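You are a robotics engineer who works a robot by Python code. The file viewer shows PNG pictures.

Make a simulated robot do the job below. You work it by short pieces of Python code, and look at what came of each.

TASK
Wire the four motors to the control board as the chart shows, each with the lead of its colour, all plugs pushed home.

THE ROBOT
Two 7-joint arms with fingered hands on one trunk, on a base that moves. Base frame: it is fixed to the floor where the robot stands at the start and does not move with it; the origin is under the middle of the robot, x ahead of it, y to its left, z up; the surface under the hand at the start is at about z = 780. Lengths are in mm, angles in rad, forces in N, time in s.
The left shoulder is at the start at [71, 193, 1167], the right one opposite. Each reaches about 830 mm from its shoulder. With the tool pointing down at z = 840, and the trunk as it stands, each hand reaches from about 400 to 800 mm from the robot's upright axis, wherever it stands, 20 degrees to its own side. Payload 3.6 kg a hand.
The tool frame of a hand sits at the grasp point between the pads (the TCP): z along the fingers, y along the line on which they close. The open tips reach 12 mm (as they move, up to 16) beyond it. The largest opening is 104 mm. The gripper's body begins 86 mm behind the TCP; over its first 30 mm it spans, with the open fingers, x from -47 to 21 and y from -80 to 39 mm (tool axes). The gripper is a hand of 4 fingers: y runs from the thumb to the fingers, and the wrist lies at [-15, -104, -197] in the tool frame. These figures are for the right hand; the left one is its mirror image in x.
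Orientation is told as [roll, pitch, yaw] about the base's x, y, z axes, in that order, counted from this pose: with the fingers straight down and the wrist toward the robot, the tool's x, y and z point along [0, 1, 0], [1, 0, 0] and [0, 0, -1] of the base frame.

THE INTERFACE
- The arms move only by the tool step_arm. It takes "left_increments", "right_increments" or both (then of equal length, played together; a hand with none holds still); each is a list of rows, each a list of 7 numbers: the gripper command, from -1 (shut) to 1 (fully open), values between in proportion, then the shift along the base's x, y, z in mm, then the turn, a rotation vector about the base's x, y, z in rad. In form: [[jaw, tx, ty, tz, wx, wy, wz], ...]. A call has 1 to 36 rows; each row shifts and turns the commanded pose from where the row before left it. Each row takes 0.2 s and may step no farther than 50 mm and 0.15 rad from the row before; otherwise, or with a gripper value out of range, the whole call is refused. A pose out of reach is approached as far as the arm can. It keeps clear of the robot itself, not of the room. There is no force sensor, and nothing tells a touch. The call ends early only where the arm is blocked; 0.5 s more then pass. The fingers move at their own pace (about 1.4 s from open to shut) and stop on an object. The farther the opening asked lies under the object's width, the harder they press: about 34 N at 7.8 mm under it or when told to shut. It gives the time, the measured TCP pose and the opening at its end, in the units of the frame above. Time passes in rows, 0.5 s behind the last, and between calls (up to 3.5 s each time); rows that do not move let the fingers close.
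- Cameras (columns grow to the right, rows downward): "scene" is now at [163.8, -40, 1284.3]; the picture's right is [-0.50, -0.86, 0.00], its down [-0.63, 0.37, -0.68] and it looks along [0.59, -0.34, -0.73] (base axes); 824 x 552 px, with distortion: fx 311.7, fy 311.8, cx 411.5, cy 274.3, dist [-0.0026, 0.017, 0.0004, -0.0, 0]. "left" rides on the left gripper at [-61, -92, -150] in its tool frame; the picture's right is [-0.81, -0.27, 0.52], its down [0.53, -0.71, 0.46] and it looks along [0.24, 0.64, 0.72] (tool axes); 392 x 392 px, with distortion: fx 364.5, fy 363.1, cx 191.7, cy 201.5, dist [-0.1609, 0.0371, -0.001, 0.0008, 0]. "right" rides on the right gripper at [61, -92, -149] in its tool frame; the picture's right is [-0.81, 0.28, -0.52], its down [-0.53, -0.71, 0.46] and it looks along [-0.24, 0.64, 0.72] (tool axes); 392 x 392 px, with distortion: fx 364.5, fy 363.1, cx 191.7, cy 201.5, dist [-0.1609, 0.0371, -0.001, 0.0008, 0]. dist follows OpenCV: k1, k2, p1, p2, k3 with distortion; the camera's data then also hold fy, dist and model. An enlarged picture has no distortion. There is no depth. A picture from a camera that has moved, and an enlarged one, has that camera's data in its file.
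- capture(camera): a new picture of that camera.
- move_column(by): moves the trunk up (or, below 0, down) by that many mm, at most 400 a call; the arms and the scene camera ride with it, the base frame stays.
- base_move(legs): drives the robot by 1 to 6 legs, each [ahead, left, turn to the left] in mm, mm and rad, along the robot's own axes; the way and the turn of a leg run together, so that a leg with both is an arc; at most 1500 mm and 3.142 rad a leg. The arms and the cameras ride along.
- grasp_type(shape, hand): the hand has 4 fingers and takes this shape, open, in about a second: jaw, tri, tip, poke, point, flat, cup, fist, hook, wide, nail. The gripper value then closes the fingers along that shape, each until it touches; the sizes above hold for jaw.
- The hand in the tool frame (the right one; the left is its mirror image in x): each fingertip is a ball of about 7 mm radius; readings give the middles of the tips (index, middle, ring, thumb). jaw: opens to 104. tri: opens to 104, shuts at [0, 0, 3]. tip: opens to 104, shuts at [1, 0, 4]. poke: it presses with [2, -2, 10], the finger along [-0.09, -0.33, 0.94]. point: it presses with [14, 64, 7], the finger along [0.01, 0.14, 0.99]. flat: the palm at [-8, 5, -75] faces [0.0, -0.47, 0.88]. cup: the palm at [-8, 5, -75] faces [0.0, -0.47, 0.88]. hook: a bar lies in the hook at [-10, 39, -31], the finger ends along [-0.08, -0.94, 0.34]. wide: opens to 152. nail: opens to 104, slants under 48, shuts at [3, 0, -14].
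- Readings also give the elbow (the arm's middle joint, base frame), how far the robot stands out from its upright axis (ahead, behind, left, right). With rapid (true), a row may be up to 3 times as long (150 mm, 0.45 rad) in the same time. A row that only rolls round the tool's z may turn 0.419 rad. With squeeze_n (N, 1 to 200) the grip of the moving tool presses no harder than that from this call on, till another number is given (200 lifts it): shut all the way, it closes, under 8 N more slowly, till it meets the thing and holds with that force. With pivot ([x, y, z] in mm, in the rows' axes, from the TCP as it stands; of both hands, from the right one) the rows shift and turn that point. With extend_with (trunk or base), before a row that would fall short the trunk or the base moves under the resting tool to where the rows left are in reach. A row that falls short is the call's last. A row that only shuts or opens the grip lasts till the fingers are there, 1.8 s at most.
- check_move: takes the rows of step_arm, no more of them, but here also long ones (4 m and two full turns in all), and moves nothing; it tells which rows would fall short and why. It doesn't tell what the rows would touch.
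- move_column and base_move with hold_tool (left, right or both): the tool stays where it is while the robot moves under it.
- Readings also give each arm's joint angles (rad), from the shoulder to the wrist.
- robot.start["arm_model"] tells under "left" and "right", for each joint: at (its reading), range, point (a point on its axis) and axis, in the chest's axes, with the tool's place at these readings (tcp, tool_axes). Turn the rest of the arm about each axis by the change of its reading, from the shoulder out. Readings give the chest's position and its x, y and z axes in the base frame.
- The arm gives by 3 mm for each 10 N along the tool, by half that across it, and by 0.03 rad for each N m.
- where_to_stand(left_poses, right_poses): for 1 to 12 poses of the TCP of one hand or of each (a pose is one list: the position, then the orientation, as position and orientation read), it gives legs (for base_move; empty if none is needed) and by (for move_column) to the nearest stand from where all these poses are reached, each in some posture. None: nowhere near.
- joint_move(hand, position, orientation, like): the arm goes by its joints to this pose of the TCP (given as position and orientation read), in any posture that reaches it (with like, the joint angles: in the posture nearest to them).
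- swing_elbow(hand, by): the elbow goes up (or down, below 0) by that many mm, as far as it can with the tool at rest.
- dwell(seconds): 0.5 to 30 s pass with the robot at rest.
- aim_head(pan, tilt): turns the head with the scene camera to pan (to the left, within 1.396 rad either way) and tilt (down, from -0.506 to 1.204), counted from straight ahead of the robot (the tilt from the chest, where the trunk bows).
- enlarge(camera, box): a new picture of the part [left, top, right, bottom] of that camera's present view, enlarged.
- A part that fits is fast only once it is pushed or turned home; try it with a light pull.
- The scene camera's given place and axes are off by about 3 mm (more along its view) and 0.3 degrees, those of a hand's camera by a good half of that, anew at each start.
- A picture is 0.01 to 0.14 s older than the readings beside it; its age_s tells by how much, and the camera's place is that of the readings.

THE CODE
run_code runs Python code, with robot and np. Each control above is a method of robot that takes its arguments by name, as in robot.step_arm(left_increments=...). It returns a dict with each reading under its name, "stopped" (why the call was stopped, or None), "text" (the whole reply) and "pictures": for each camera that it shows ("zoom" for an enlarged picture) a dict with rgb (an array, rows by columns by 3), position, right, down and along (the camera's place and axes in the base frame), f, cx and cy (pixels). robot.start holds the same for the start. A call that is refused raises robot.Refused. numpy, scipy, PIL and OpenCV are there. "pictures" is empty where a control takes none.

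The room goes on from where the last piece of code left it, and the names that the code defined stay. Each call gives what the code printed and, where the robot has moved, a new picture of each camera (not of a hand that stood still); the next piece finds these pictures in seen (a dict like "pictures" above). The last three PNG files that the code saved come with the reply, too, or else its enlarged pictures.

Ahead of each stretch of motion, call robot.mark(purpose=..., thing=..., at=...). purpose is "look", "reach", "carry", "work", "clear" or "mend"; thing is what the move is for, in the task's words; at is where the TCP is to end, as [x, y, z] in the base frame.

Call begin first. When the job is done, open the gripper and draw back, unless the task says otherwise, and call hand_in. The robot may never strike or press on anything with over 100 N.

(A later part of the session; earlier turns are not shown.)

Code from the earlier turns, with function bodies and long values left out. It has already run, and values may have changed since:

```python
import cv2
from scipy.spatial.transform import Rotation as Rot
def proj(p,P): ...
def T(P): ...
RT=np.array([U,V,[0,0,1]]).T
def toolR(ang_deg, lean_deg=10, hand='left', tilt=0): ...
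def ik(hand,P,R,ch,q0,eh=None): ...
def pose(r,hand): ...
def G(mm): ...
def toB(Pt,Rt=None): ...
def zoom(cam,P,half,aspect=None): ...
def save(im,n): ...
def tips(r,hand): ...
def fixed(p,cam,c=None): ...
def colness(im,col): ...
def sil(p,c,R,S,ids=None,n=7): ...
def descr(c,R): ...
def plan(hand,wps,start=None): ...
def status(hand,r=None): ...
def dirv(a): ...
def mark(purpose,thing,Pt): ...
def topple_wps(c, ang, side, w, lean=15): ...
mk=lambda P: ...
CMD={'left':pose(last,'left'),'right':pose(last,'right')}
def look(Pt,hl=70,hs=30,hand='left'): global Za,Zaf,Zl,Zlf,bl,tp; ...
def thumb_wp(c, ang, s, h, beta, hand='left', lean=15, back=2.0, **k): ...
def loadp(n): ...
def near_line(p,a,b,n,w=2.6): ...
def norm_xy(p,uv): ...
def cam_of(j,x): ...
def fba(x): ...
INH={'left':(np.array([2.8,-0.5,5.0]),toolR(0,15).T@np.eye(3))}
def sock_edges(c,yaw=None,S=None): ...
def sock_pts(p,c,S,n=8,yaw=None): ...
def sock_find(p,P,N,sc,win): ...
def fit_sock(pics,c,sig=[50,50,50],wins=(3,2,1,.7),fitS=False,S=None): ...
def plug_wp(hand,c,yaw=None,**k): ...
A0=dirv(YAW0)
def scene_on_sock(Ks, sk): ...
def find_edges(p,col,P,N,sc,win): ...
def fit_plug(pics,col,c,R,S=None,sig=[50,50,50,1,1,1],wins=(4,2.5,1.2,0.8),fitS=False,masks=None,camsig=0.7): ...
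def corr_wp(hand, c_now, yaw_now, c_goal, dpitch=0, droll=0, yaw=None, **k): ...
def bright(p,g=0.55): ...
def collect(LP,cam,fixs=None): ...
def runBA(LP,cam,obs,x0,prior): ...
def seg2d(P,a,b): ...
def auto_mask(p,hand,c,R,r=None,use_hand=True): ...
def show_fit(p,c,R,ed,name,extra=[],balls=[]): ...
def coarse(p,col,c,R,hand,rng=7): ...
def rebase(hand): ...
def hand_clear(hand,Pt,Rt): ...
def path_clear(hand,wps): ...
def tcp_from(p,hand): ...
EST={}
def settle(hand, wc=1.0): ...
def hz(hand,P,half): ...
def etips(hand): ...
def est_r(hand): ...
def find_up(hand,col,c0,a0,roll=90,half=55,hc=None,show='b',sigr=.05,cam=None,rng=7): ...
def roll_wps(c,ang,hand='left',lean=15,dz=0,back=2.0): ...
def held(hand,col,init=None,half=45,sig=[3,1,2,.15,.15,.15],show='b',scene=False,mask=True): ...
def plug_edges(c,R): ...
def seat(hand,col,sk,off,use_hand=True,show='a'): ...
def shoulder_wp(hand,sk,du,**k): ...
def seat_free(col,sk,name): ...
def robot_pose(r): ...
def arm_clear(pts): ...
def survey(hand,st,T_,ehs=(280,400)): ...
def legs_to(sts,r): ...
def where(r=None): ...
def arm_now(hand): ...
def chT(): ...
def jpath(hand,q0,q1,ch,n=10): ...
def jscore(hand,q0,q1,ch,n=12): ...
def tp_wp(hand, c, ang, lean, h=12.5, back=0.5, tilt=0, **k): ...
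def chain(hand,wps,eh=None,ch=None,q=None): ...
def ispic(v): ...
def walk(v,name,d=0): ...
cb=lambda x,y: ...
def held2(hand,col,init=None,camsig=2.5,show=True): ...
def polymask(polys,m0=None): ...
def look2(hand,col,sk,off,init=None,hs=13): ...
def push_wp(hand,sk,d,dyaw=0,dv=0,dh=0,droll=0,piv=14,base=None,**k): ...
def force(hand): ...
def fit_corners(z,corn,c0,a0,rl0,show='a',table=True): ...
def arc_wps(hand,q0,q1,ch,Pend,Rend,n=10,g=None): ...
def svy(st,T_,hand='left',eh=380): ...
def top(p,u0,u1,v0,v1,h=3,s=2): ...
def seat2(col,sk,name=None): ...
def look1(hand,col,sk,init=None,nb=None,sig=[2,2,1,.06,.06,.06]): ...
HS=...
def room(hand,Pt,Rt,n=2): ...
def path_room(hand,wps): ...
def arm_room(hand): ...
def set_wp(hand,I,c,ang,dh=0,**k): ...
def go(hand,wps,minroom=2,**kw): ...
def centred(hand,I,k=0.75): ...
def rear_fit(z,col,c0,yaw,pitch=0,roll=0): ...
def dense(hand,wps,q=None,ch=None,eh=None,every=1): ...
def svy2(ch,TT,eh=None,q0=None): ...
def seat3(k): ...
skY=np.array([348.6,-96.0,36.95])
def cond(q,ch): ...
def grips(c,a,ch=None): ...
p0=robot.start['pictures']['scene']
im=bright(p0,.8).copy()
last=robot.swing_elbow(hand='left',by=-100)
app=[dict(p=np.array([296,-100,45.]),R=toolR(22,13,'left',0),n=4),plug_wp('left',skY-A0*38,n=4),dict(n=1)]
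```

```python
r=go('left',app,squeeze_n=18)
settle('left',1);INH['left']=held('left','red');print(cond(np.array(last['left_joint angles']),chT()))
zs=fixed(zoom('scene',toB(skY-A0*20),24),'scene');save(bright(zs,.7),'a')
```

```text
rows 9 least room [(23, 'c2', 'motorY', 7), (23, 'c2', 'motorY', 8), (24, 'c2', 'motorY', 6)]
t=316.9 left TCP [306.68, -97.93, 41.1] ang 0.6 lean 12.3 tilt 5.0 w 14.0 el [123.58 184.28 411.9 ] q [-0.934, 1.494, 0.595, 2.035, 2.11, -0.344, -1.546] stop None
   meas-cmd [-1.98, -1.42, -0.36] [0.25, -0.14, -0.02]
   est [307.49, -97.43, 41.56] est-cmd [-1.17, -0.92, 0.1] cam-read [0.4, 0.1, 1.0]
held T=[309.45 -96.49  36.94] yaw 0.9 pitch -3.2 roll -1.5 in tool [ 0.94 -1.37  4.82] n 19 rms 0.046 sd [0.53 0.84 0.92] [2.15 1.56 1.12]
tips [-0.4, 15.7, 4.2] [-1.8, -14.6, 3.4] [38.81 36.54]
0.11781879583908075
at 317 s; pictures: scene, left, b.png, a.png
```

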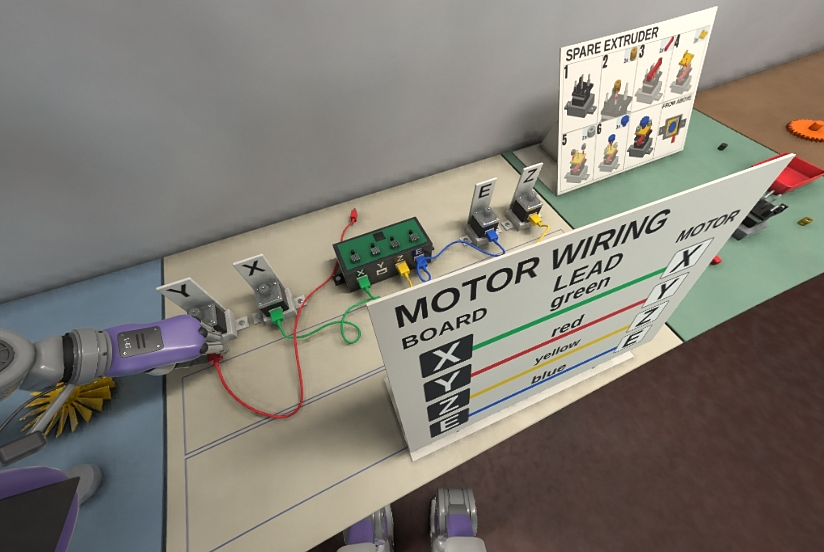

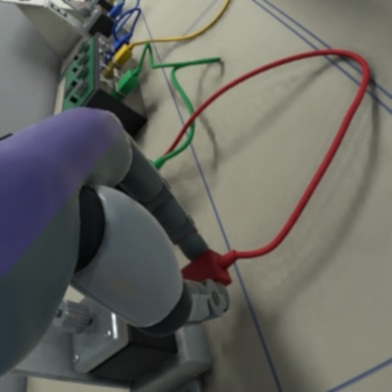

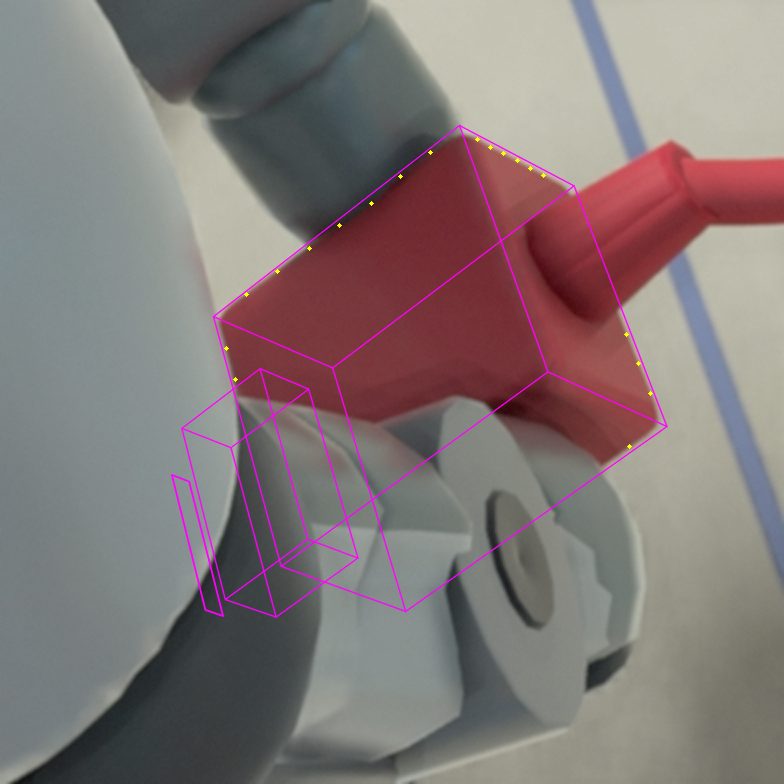

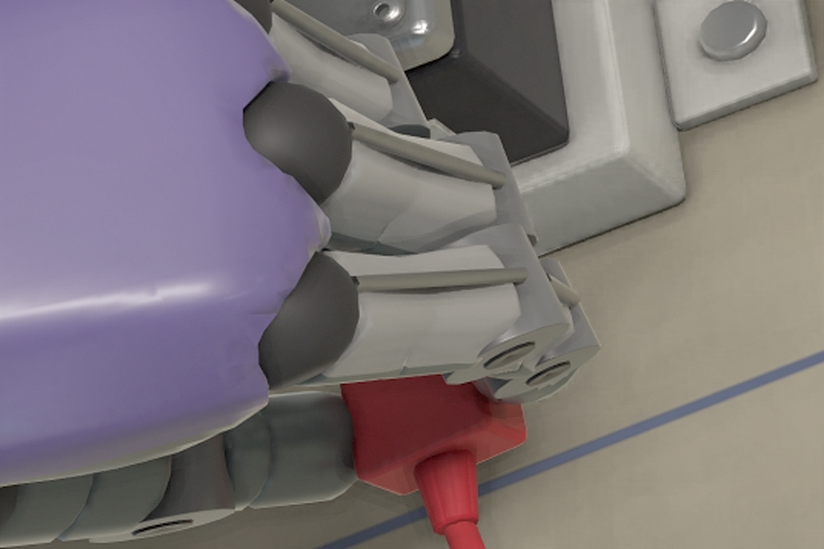

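```python
last=robot.swing_elbow(hand='left',by=-125);status('left');print(cond(np.array(last['left_joint angles']),chT()))
CMD['left']=pose(last,'left');settle('left',0);CMD['left']=EST['left']
INH['left']=held('left','red')
zs=fixed(zoom('scene',toB(skY-A0*20),24),'scene');save(bright(zs,.7),'a')
```

```text
t=318.6 left TCP [307.0, -96.9, 41.5] ang 0.7 lean 12.3 tilt 5.0 w 12.9 el [ 41.65 170.3  296.6 ] q [-0.241, 1.007, 0.274, 2.03, 1.585, -0.867, -1.288] stop None
0.2962518750903344
   est [307.14, -97.44, 41.53] est-cmd [0.14, -0.53, 0.03] cam-read [0.3, -1.1, 0.1]
held T=[309.66 -96.53  36.98] yaw -0.7 pitch -5.1 roll -0.8 in tool [ 1.5  -1.32  4.89] n 20 rms 0.083 sd [0.53 0.83 0.91] [2.14 1.57 1.16]
tips [-0.4, 15.7, 4.2] [-0.4, -15.0, 3.7] [38.76 36.51]
at 319 s; pictures: scene, b.png, a.png
```

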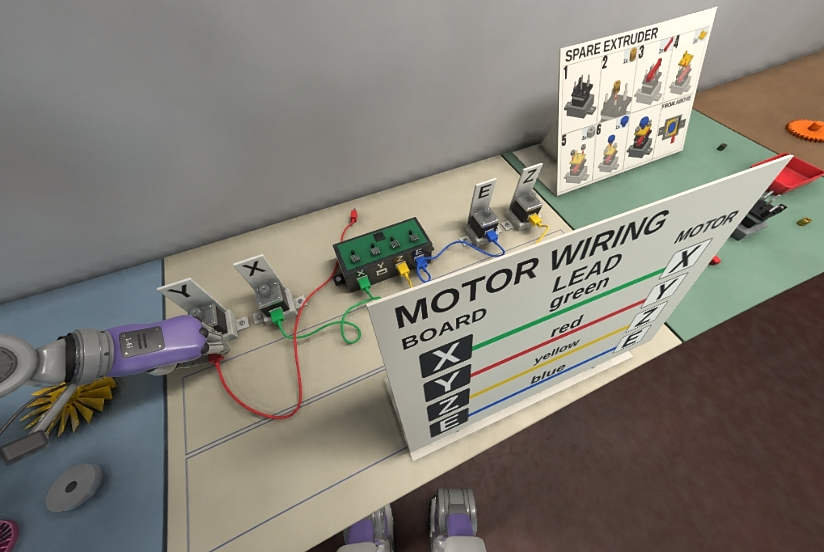

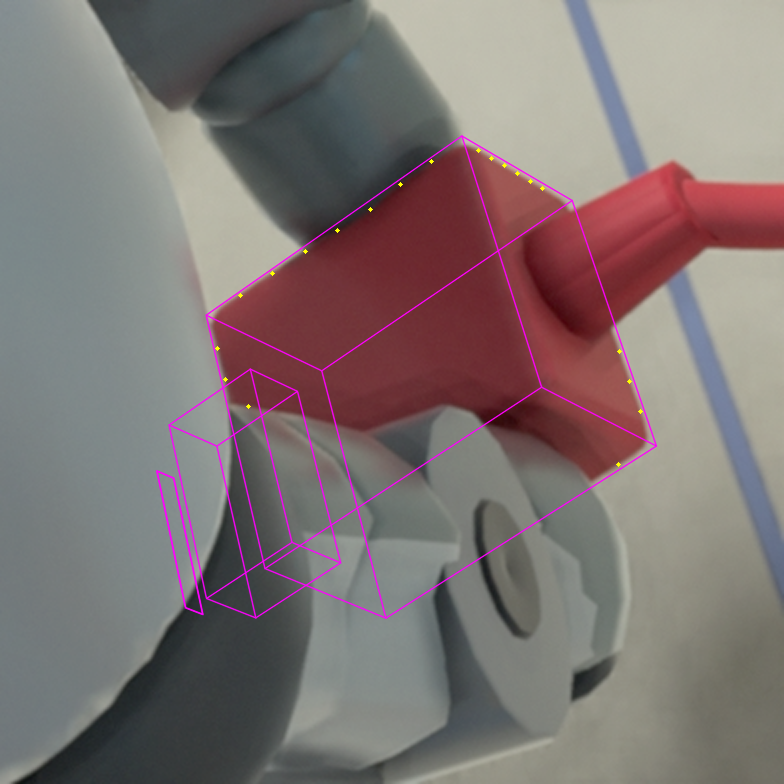

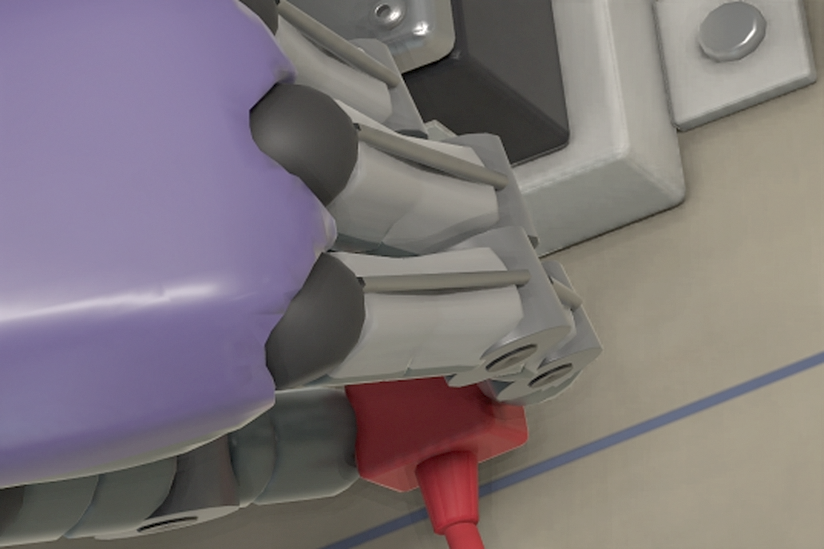

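```python
w=plug_wp('left',skY-A0*29,n=3)
mark('carry','red lead, plug to motor Y',w['p'])
r=go('left',[dict(g=G(7),n=1),w,dict(n=2)],squeeze_n=27)
settle('left',1);INH['left']=look1('left','red',skY,sig=[2,2,1,.1,.1,.1]);cn,e=centred('left',INH['left'],1.0)
zs=fixed(zoom('scene',toB(skY-A0*22),20),'scene');save(bright(zs,.7),'c')
```

```text
rows 6 least room [(13, 'c2', 'gearY', 3), (13, 'c2', 'gearY', 4), (13, 'c2', 'gearY', 5)]
t=320.6 left TCP [317.31, -96.65, 41.2] ang 1.0 lean 7.0 tilt 4.4 w 13.2 el [ 66.19 172.02 299.5 ] q [-0.122, 1.068, 0.183, 1.958, 1.639, -0.927, -1.225] stop None
   meas-cmd [-0.18, 0.06, -0.5] [-0.13, 0.19, 0.2]
   est [317.41, -96.98, 41.84] est-cmd [-0.09, -0.27, 0.14] cam-read [0.1, -0.9, 1.4]
hand  T=[318.73 -96.55  37.1 ] yaw -1.2 pitch -0.1 roll -0.1 c-sk [-29.87  -0.55   0.15] at socket height [-29.79  -0.66  -0.  ] in tool [ 0.73 -0.78  4.82] rms 0.102 [-1.3, 14.3, 3.5] [-0.2, -14.1, 3.5]
F about [0. 0. 0.]
centred [1.47 0.3  6.67] [319.7  -97.76  35.45] [-1.18 -0.06 -0.08]
at 321 s; pictures: scene, left, a.png, b.png, c.png
```

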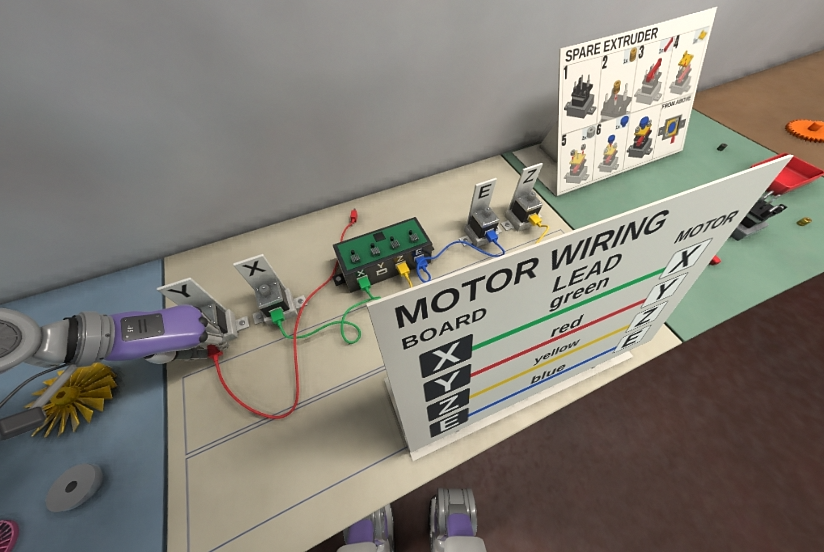

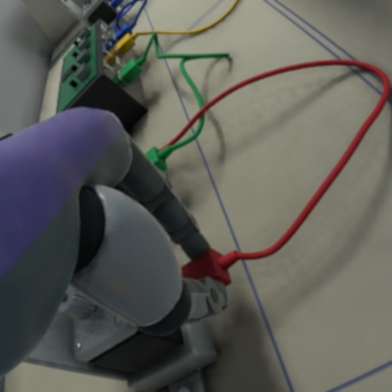

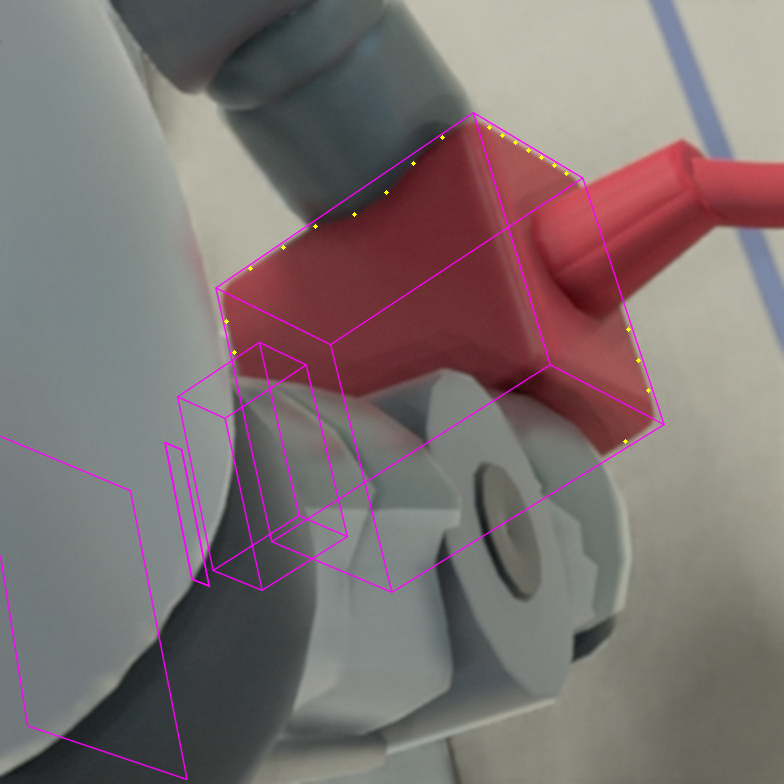

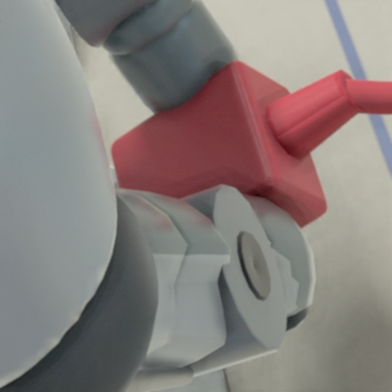

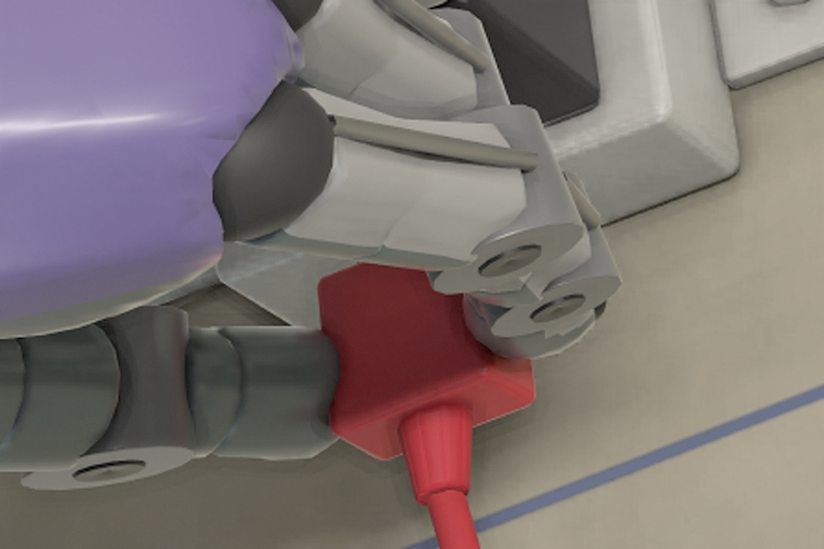

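```python
zs=fixed(zoom('scene',toB(skY-A0*32),14),'scene')
for hh in (35.5,37.1):
    cS,RS,iS=rear_fit(zs,'red',np.array([319,-98,hh]),-1.2);print(hh,'plug - socket (scene)',T(cS)-np.array([348.3,-97.3,36.95]))
show_fit(zs,cS,RS,iS['edges'][0],'a')
w=plug_wp('left',skY-A0*11.7);print(room('left',w['p'],w['R'],5));print(last['left_fingertips'])
zs=fixed(zoom('scene',toB(skY+np.array([0,0,40])),26),'scene');P,R=EST['left']
im=bright(zs,.7).copy()
for k,v,r_ in HS:
    if k in ('c2','c4','c1'):
        c=P+R@np.array(v,float);uv=proj(zs,c)[0];cv2.circle(im,tuple(int(x) for x in uv),int(r_*zs['f']/((c-zs['position'])@zs['along'])),(0,255,255),1)
save(im,'b')
zs=fixed(zoom('scene',toB(np.array([365,-205,60.])),22),'scene');im=bright(zs,.7).copy()
for hh in (68,78,88):
    for a in np.linspace(0,6.28,24): uv=proj(zs,toB(np.array([369+8*np.cos(a),-206.6+8*np.sin(a),hh])))[0];cv2.circle(im,tuple(int(x) for x in uv),1,(255,0,255),-1)
save(im,'c')
```

```text
red T=[318.13 -98.61  35.5 ] yaw -1.2 pitch -0.0 roll -0.0 12 0.117
35.5 plug - socket (scene) [-30.17  -1.31  -1.45]
red T=[316.78 -99.71  37.1 ] yaw -1.2 pitch -0.0 roll -0.0 11 0.116
37.1 plug - socket (scene) [-31.52  -2.41   0.15]
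[(-2, 'c4', 'gearY'), (-1, 'c2', 'gearY'), (3, 'th1', 'motorY'), (4, 'ix1', 'motorY'), (6, 'c1', 'motorY')]
[[-1.3, 14.3, 3.5], [7.6, -2.2, -58.7], [24.8, -4.3, -65.0], [-0.2, -14.1, 3.5]]
at 321 s; pictures: a.png, b.png, c.png
```

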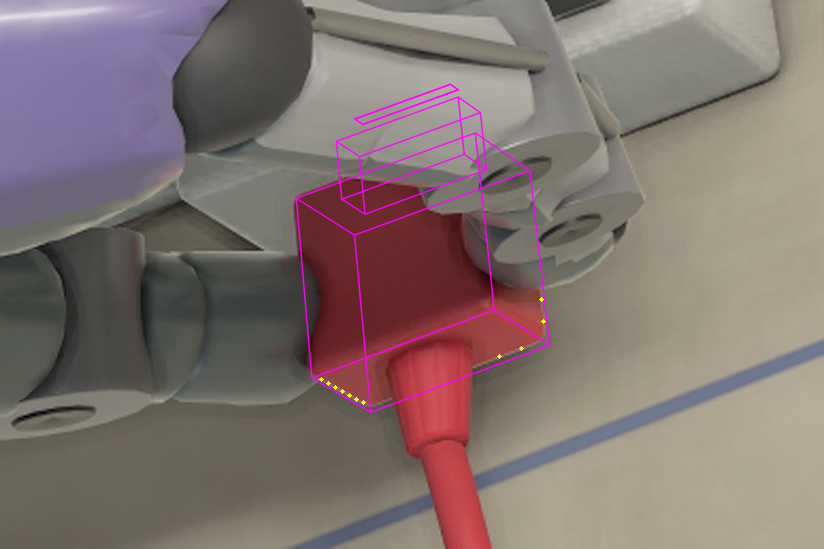

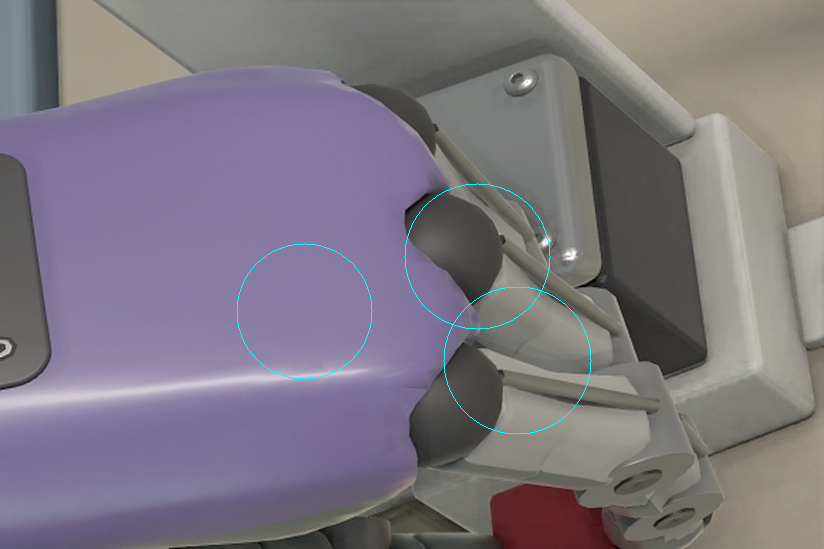

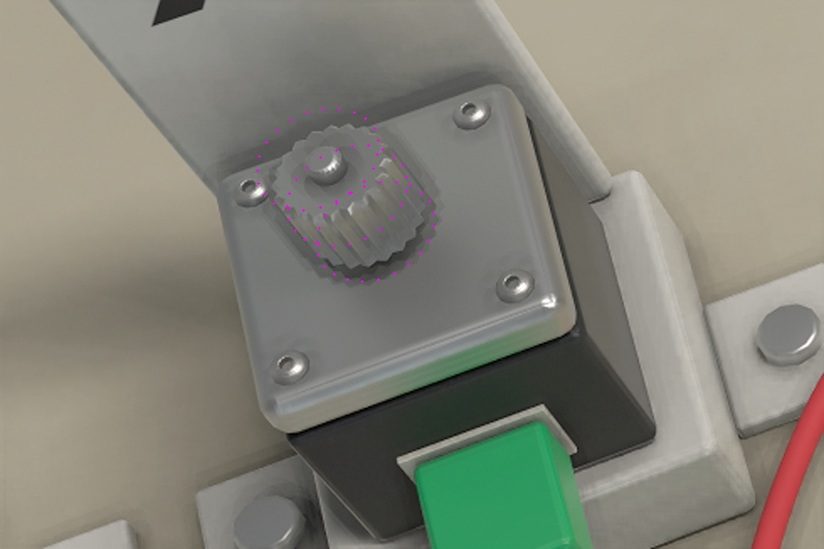

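```python
skY=np.array([349.8,-96.0,36.95]);cn=np.array([319.6,-97.55,35.8])
w0=corr_wp('left',cn,-1.2,skY-A0*23+np.array([0,0,-0.2]),dpitch=0,droll=0,n=2)
w1=push_wp('left',skY,10,dyaw=-2.5,dv=0.2,dh=-0.3,droll=1,base=w0,n=4)
mark('work','red plug into motor Y',w1['p'])
r=go('left',[w0,dict(n=1),w1,dict(n=1)],minroom=-5,squeeze_n=27)
settle('left',0);I=look1('left','red',skY,sig=[2,2,1,.1,.1,.1]);cn,e=centred('left',I,0.8)
def sceneY(e):
    zs=fixed(zoom('scene',toB(skY-A0*22),14),'scene');cS,RS,iS=rear_fit(zs,'red',np.array([cn[0]-1.5,cn[1]-1.3,36.95]),e[0],e[1],e[2]);print('plug - socket (scene)',T(cS)-np.array([348.3,-97.3,36.95]));show_fit(zs,cS,RS,iS['edges'][0],'c')
sceneY(e)
```

```text
rows 8 least room [(-1, 'c4', 'gearY', 6), (-1, 'c4', 'gearY', 7), (1, 'c4', 'gearY', 5)]
t=322.7 left TCP [331.87, -96.76, 42.0] ang -1.4 lean 7.0 tilt 3.3 w 11.9 el [ 82.45 164.63 296.8 ] q [-0.014, 1.093, 0.108, 1.901, 1.658, -0.969, -1.258] stop None
   meas-cmd [-2.76, -2.0, -0.5] [0.11, 0.08, -0.35]
   est [331.76, -96.26, 42.42] est-cmd [-2.87, -1.51, -0.08] cam-read [-0.2, 1.0, 0.8]
hand  T=[331.61 -96.29  37.65] yaw 4.0 pitch 0.3 roll -0.0 c-sk [-18.19  -0.29   0.7 ] at socket height [-17.82  -0.79  -0.  ] in tool [-0.73 -0.25  4.71] rms 0.127 [-0.4, 14.4, 4.0] [-3.0, -12.8, 3.1]
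F about [-19. -10.  -1.]
centred [-0.07  0.75  6.4 ] [332.44 -97.4   36.11] [ 3.97  0.3  -0.01]
red T=[330.7  -98.5   36.95] yaw 4.0 pitch 0.3 roll -0.1 12 0.135
plug - socket (scene) [-17.6  -1.2   0. ]
at 323 s; pictures: scene, left, a.png, b.png, c.png
```

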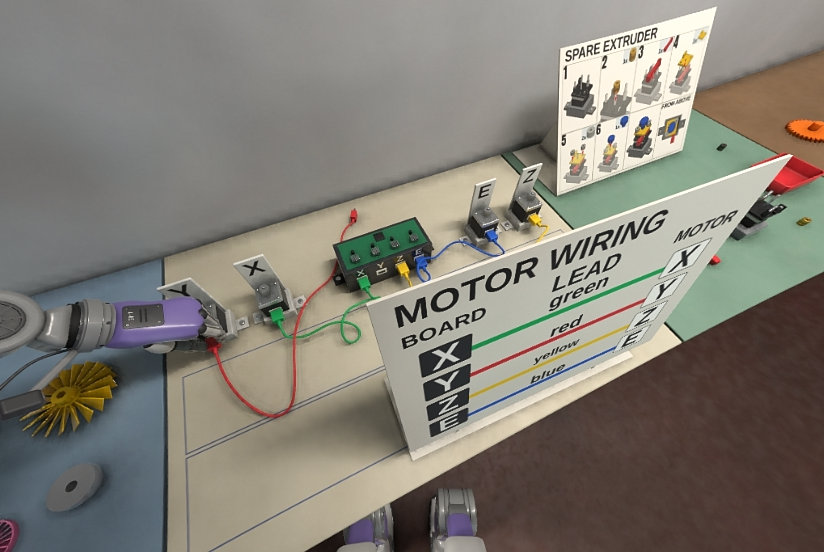

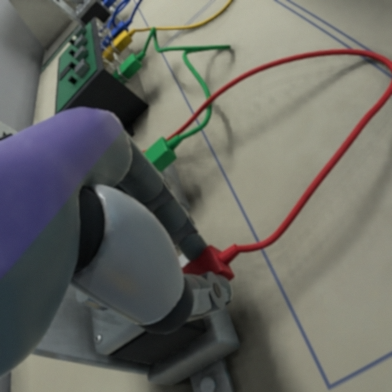

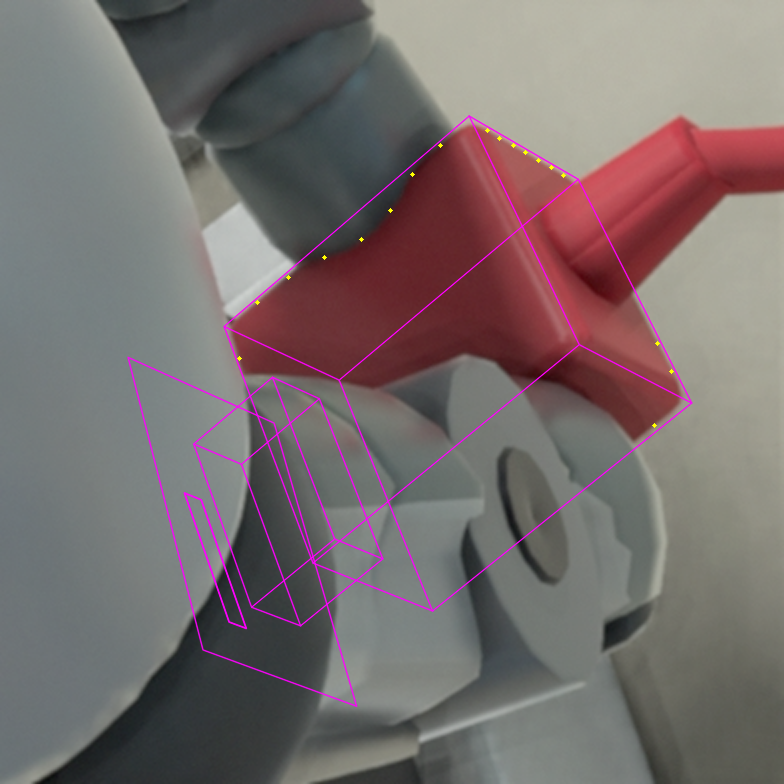

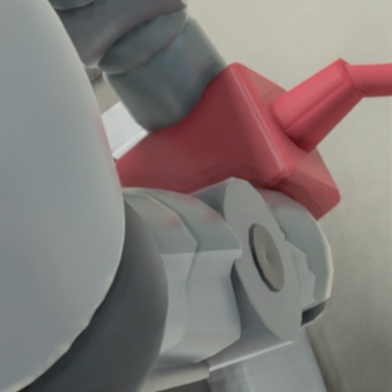

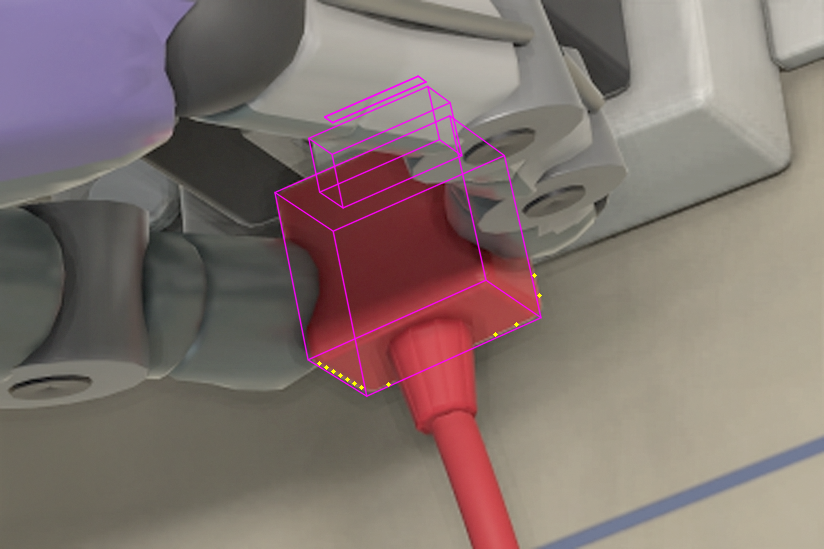

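```python
w0=push_wp('left',skY,0,dyaw=-2.5,dv=1.3,dh=0,droll=0.5,n=2)
w1=push_wp('left',skY,6.5,dyaw=-1.5,dv=0.4,dh=-0.2,droll=0.5,base=w0,n=5)
mark('work','red plug into motor Y',w1['p'])
r=go('left',[w0,w1,dict(n=1)],minroom=-8,squeeze_n=27)
settle('left',0);I=look1('left','red',skY,init=I,sig=[3,2,1,.1,.1,.1]);cn,e=centred('left',I,0.8);sceneY(e)
```

```text
rows 8 least room [(-3, 'c4', 'gearY', 4), (-3, 'c4', 'gearY', 5), (-3, 'c4', 'gearY', 6)]
t=324.6 left TCP [334.91, -94.6, 42.8] ang -5.3 lean 6.6 tilt 2.3 w 11.6 el [ 97.71 163.38 297.2 ] q [0.068, 1.105, 0.047, 1.859, 1.681, -1.03, -1.314] stop None
   meas-cmd [-6.34, -1.47, 0.47] [0.07, 0.45, -0.14]
   est [335.58, -95.12, 43.92] est-cmd [-5.66, -1.99, 1.59] cam-read [1.3, -1.0, 2.2]
hand  T=[334.58 -94.75  38.98] yaw -1.4 pitch 0.7 roll 1.0 c-sk [-15.22   1.25   2.03] at socket height [-14.28  -0.24  -0.  ] in tool [-1.6  -0.48  4.76] rms 0.129 [-0.6, 13.8, 4.3] [-3.0, -12.8, 3.1]
F about [-37. -14.   3.]
centred [-0.98  0.46  6.36] [335.28 -95.83  37.51] [-1.4   0.73  1.01]
red T=[334.3  -96.36  36.95] yaw -1.4 pitch 0.7 roll 1.0 11 0.127
plug - socket (scene) [-14.     0.94   0.  ]
at 325 s; pictures: scene, left, a.png, b.png, c.png
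```

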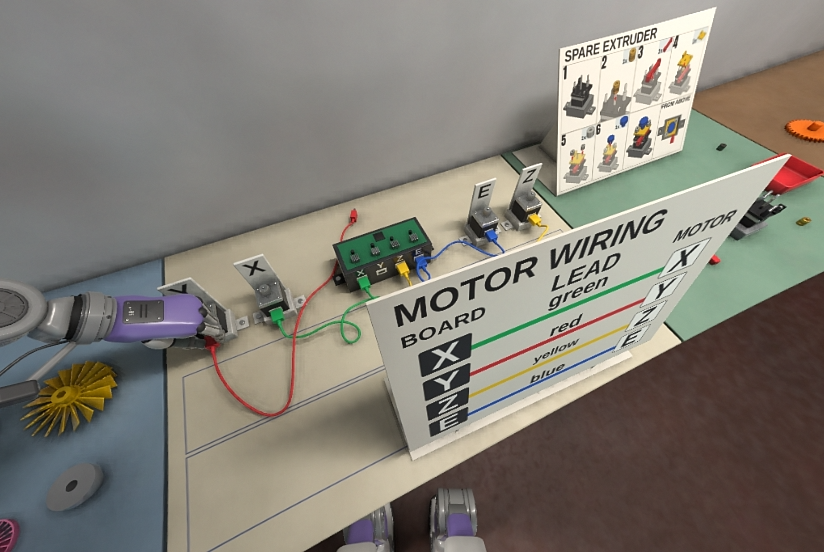

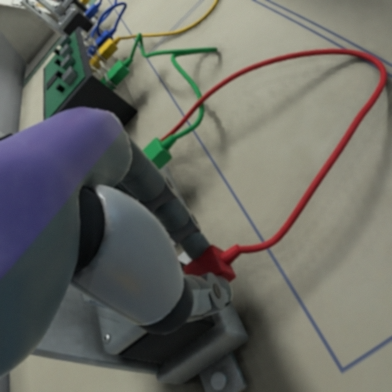

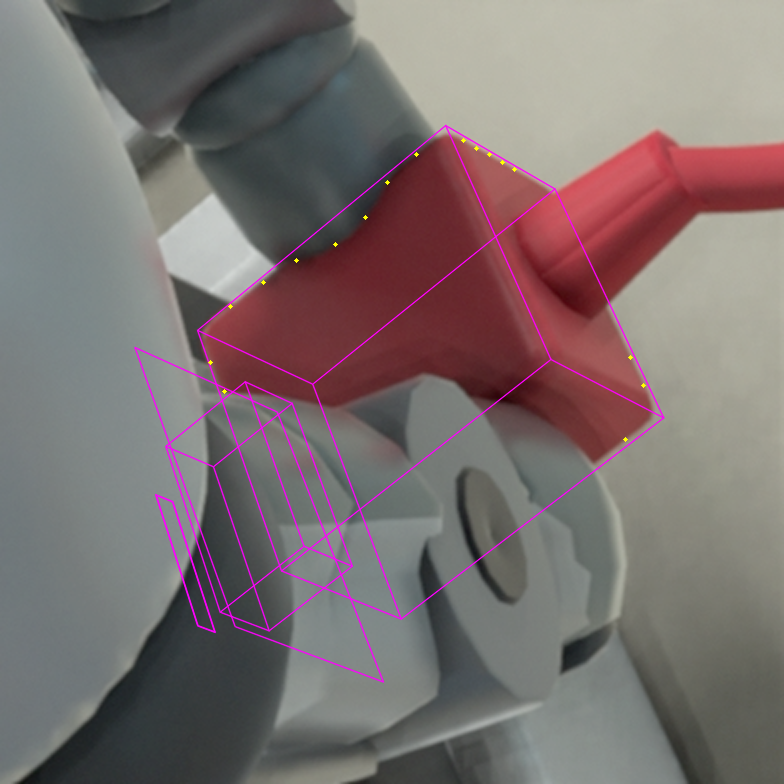

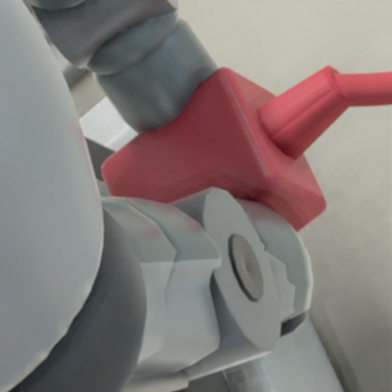

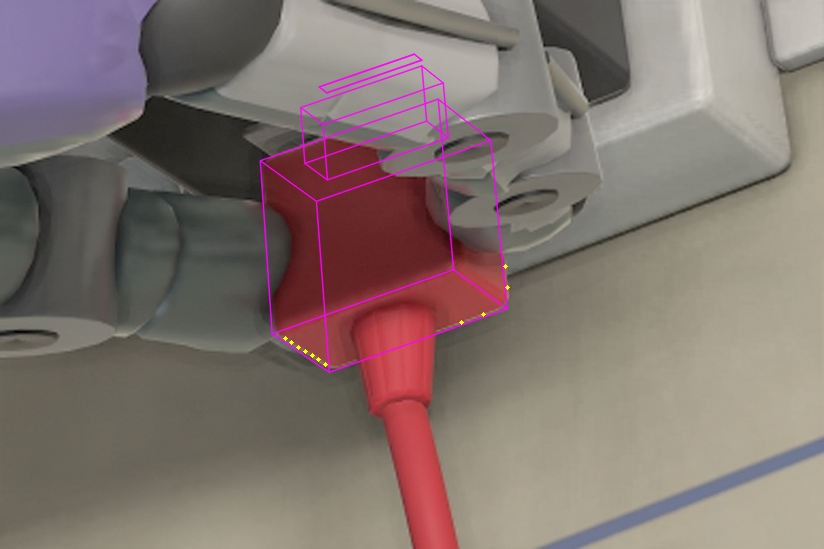

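```python
w1=push_wp('left',skY,4.5,dyaw=0,dv=0,dh=-0.7,droll=0,n=4)
mark('work','red plug into motor Y',w1['p'])
r=go('left',[w1,dict(n=1)],minroom=-8,squeeze_n=27)
settle('left',0);I=look1('left','red',skY,init=I,sig=[3,2,1,.1,.1,.1]);cn,e=centred('left',I,0.8);sceneY(e)
```

```text
rows 5 least room [(-4, 'ix1', 'motorY', 3), (-4, 'ix1', 'motorY', 4), (-3, 'c4', 'gearY', 0)]
t=326.0 left TCP [338.58, -95.3, 44.0] ang -5.8 lean 7.4 tilt 2.3 w 11.9 el [ 97.45 161.65 296.9 ] q [0.077, 1.103, 0.04, 1.855, 1.676, -1.026, -1.323] stop None
   meas-cmd [-7.17, -2.13, 2.37] [0.05, -0.3, -0.63]
   est [337.97, -95.53, 43.81] est-cmd [-7.77, -2.36, 2.19] cam-read [-1.2, -0.5, -0.4]
hand  T=[336.7  -95.59  39.01] yaw 2.6 pitch 0.9 roll 0.9 c-sk [-13.1    0.41   2.06] at socket height [-12.14  -1.12  -0.  ] in tool [-1.87  0.    4.6 ] rms 0.130 [0.4, 14.5, 4.3] [-3.5, -12.1, 2.4]
F about [-51. -16.   5.]
centred [-1.15  1.12  6.48] [337.53 -96.88  37.29] [2.56 0.93 0.85]
red T=[335.24 -97.76  36.95] yaw 2.6 pitch 0.9 roll 0.8 12 0.124
plug - socket (scene) [-13.06  -0.46   0.  ]
at 326 s; pictures: scene, a.png, b.png, c.png
```

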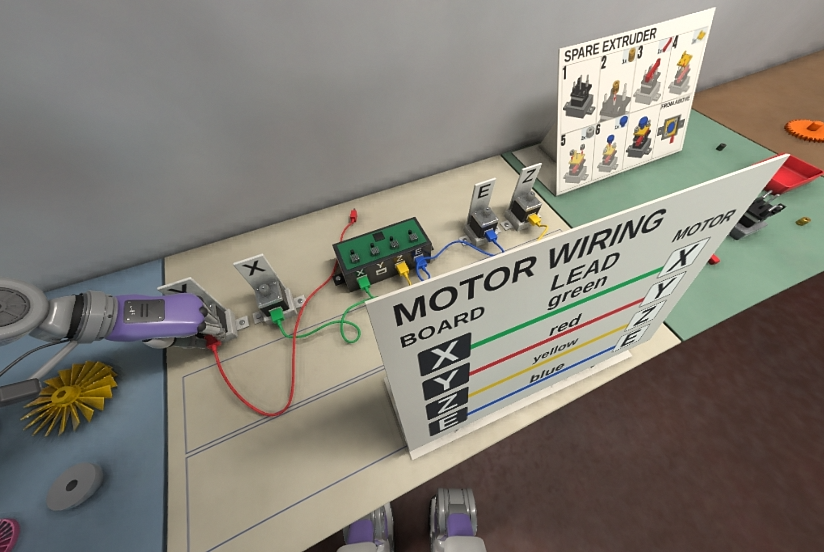

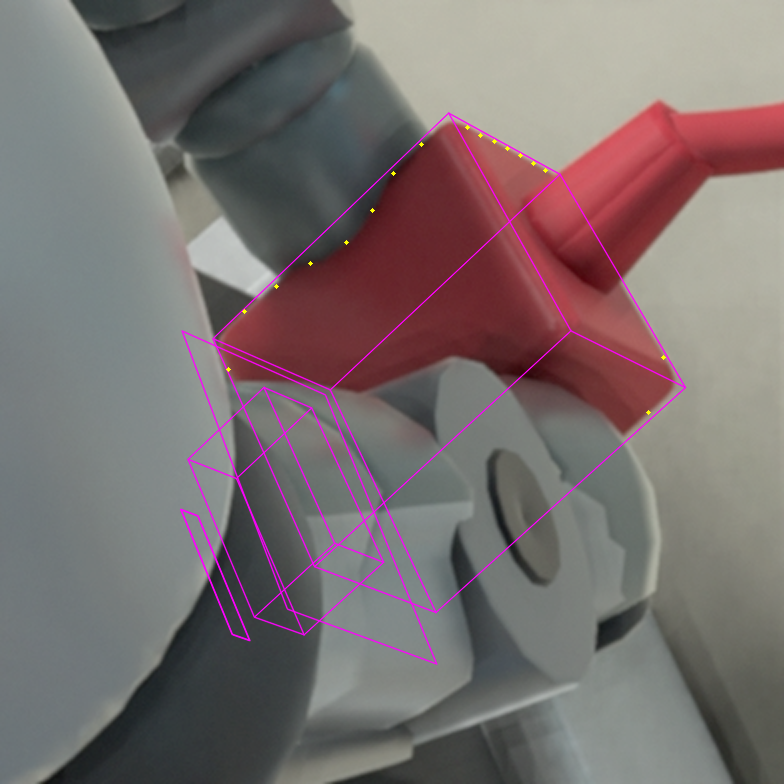

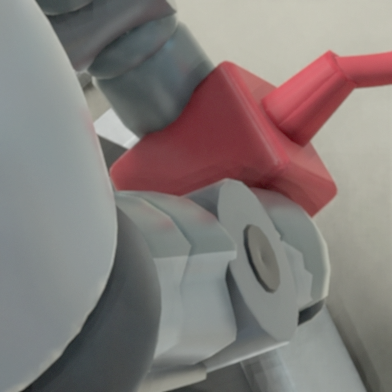

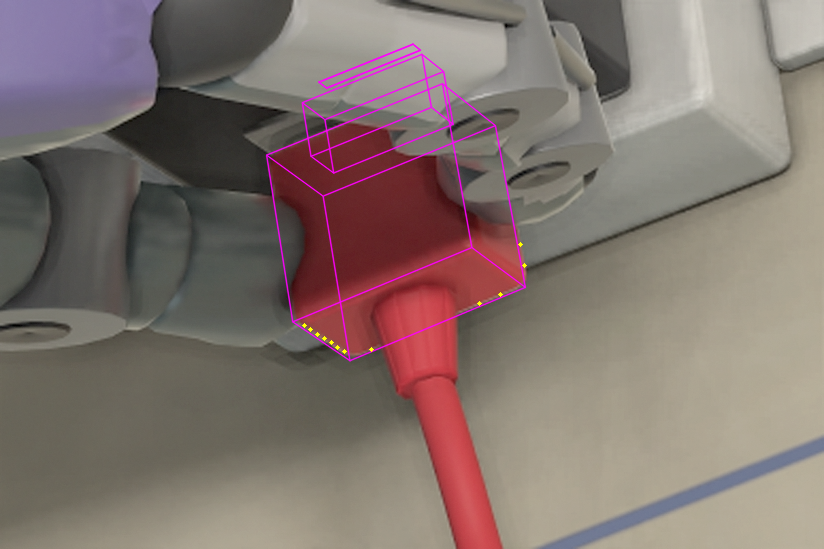

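```python
P,R=CMD['left'];Pt=T(P);Rt=RT.T@R;pv=Pt+Rt@np.array([-1.5,0,3.5]);dR=Rot.from_rotvec(np.array([0,-1,0])*np.radians(5)).as_matrix()
w1=dict(p=pv+dR@(Pt-pv)+np.array([0.3,0.9,-0.8]),R=dR@Rt,n=4);print(room('left',w1['p']-A0*7,w1['R'],3))
mark('work','red plug into motor Y',w1['p'])
r=go('left',[w1,dict(n=1)],minroom=-8,squeeze_n=27)
settle('left',0);I=look1('left','red',skY,init=I,sig=[3,2,1,.1,.1,.1]);cn,e=centred('left',I,0.8);sceneY(e)
```

```text
[(0, 'c4', 'gearY'), (1, 'c2', 'gearY'), (1, 'th1', 'motorY')]
rows 5 least room [(-4, 'ix1', 'motorY', 0), (-3, 'c4', 'gearY', 3), (-3, 'c4', 'gearY', 4)]
t=327.1 left TCP [339.19, -95.45, 40.8] ang -5.5 lean 11.7 tilt 1.9 w 11.9 el [ 82.63 162.44 297.4 ] q [-0.003, 1.087, 0.101, 1.899, 1.635, -0.96, -1.353] stop None
   meas-cmd [-6.53, -3.18, -0.11] [-0.02, 0.34, -0.3]
   est [339.67, -95.08, 41.81] est-cmd [-6.05, -2.81, 0.9] cam-read [1.0, 0.7, 2.0]
hand  T=[337.02 -96.22  37.02] yaw 4.1 pitch -3.2 roll -0.6 c-sk [-12.78  -0.22   0.07] at socket height [-12.74  -0.28  -0.  ] in tool [-3.45  1.23  4.22] rms 0.150 [0.0, 14.4, 4.2] [-5.8, -11.4, 1.6]
F about [-39. -19.  -0.]
centred [-3.22  1.61  4.85] [337.33 -96.65  36.47] [ 4.1  -3.15 -0.62]
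red T=[335.48 -98.36  36.95] yaw 4.1 pitch -3.2 roll -0.6 11 0.116
plug - socket (scene) [-12.82  -1.06   0.  ]
at 327 s; pictures: scene, left, a.png, b.png, c.png
```

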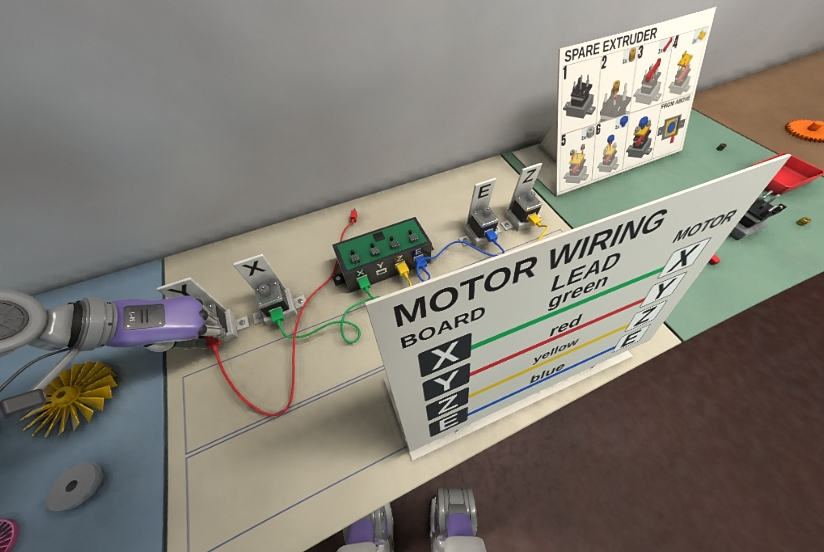

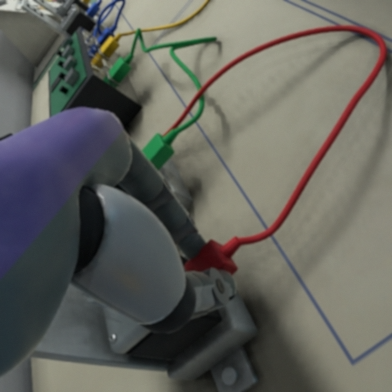

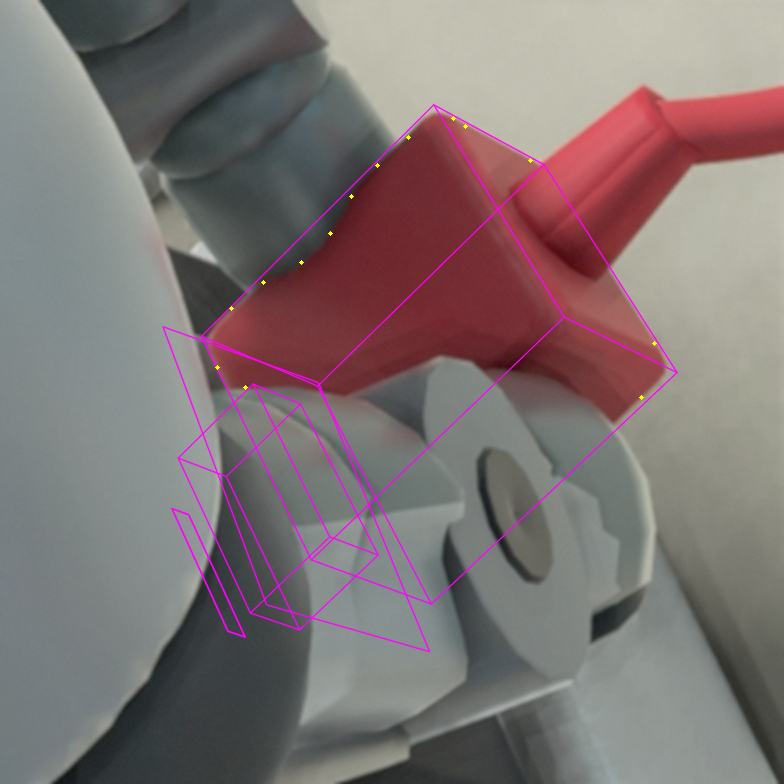

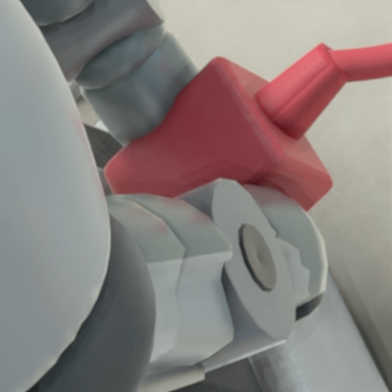

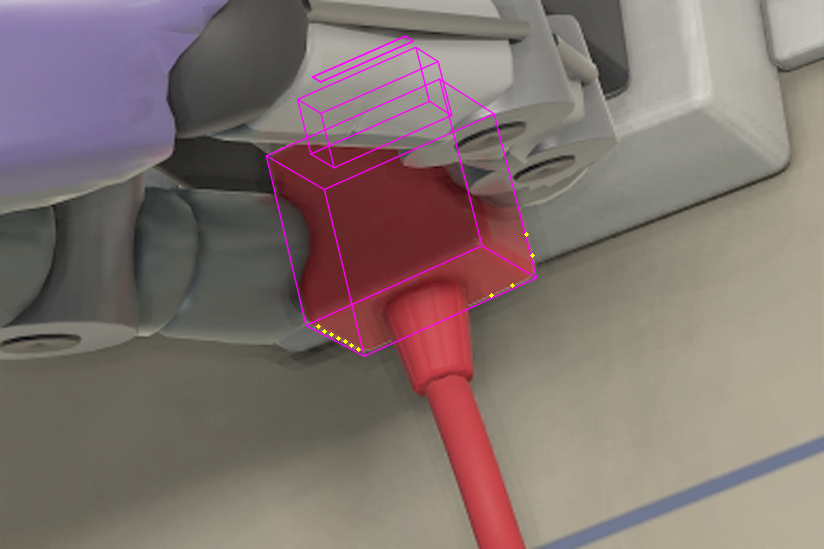

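```python
w1=push_wp('left',skY,-3.5,dyaw=-1,dv=0.2,dh=0.7,droll=0.5,n=3)
mark('work','red plug into motor Y',w1['p'])
r=go('left',[w1,dict(n=1)],minroom=-8,squeeze_n=27)
settle('left',0);I=look1('left','red',skY,init=I,sig=[3,2,1,.1,.1,.1]);cn,e=centred('left',I,0.8);sceneY(e)
```

```text
rows 4 least room [(-3, 'c4', 'gearY', 0), (-2, 'c4', 'gearY', 1), (-2, 'c4', 'gearY', 2)]
t=328.0 left TCP [337.72, -94.67, 41.9] ang -6.8 lean 11.9 tilt 1.5 w 11.9 el [ 85.57 165.79 296.2 ] q [0.002, 1.094, 0.096, 1.901, 1.635, -0.97, -1.363] stop None
   meas-cmd [-4.56, -2.42, 0.26] [-0.07, 0.18, -0.49]
   est [338.59, -94.86, 42.16] est-cmd [-3.69, -2.61, 0.52] cam-read [1.7, -0.4, 0.5]
hand  T=[336.53 -95.87  37.36] yaw 3.3 pitch -4.7 roll 0.4 c-sk [-13.27   0.13   0.41] at socket height [-13.05  -0.19  -0.  ] in tool [-2.87  1.13  4.33] rms 0.160 [-0.1, 15.6, 5.2] [-5.8, -11.4, 1.6]
F about [-24. -18.  -0.]
centred [-2.28  2.07  5.89] [337.29 -96.95  35.98] [ 3.33 -4.69  0.38]
red T=[335.39 -97.93  36.95] yaw 3.3 pitch -4.7 roll 0.4 11 0.077
plug - socket (scene) [-12.91  -0.63   0.  ]
at 328 s; pictures: scene, a.png, b.png, c.png
```

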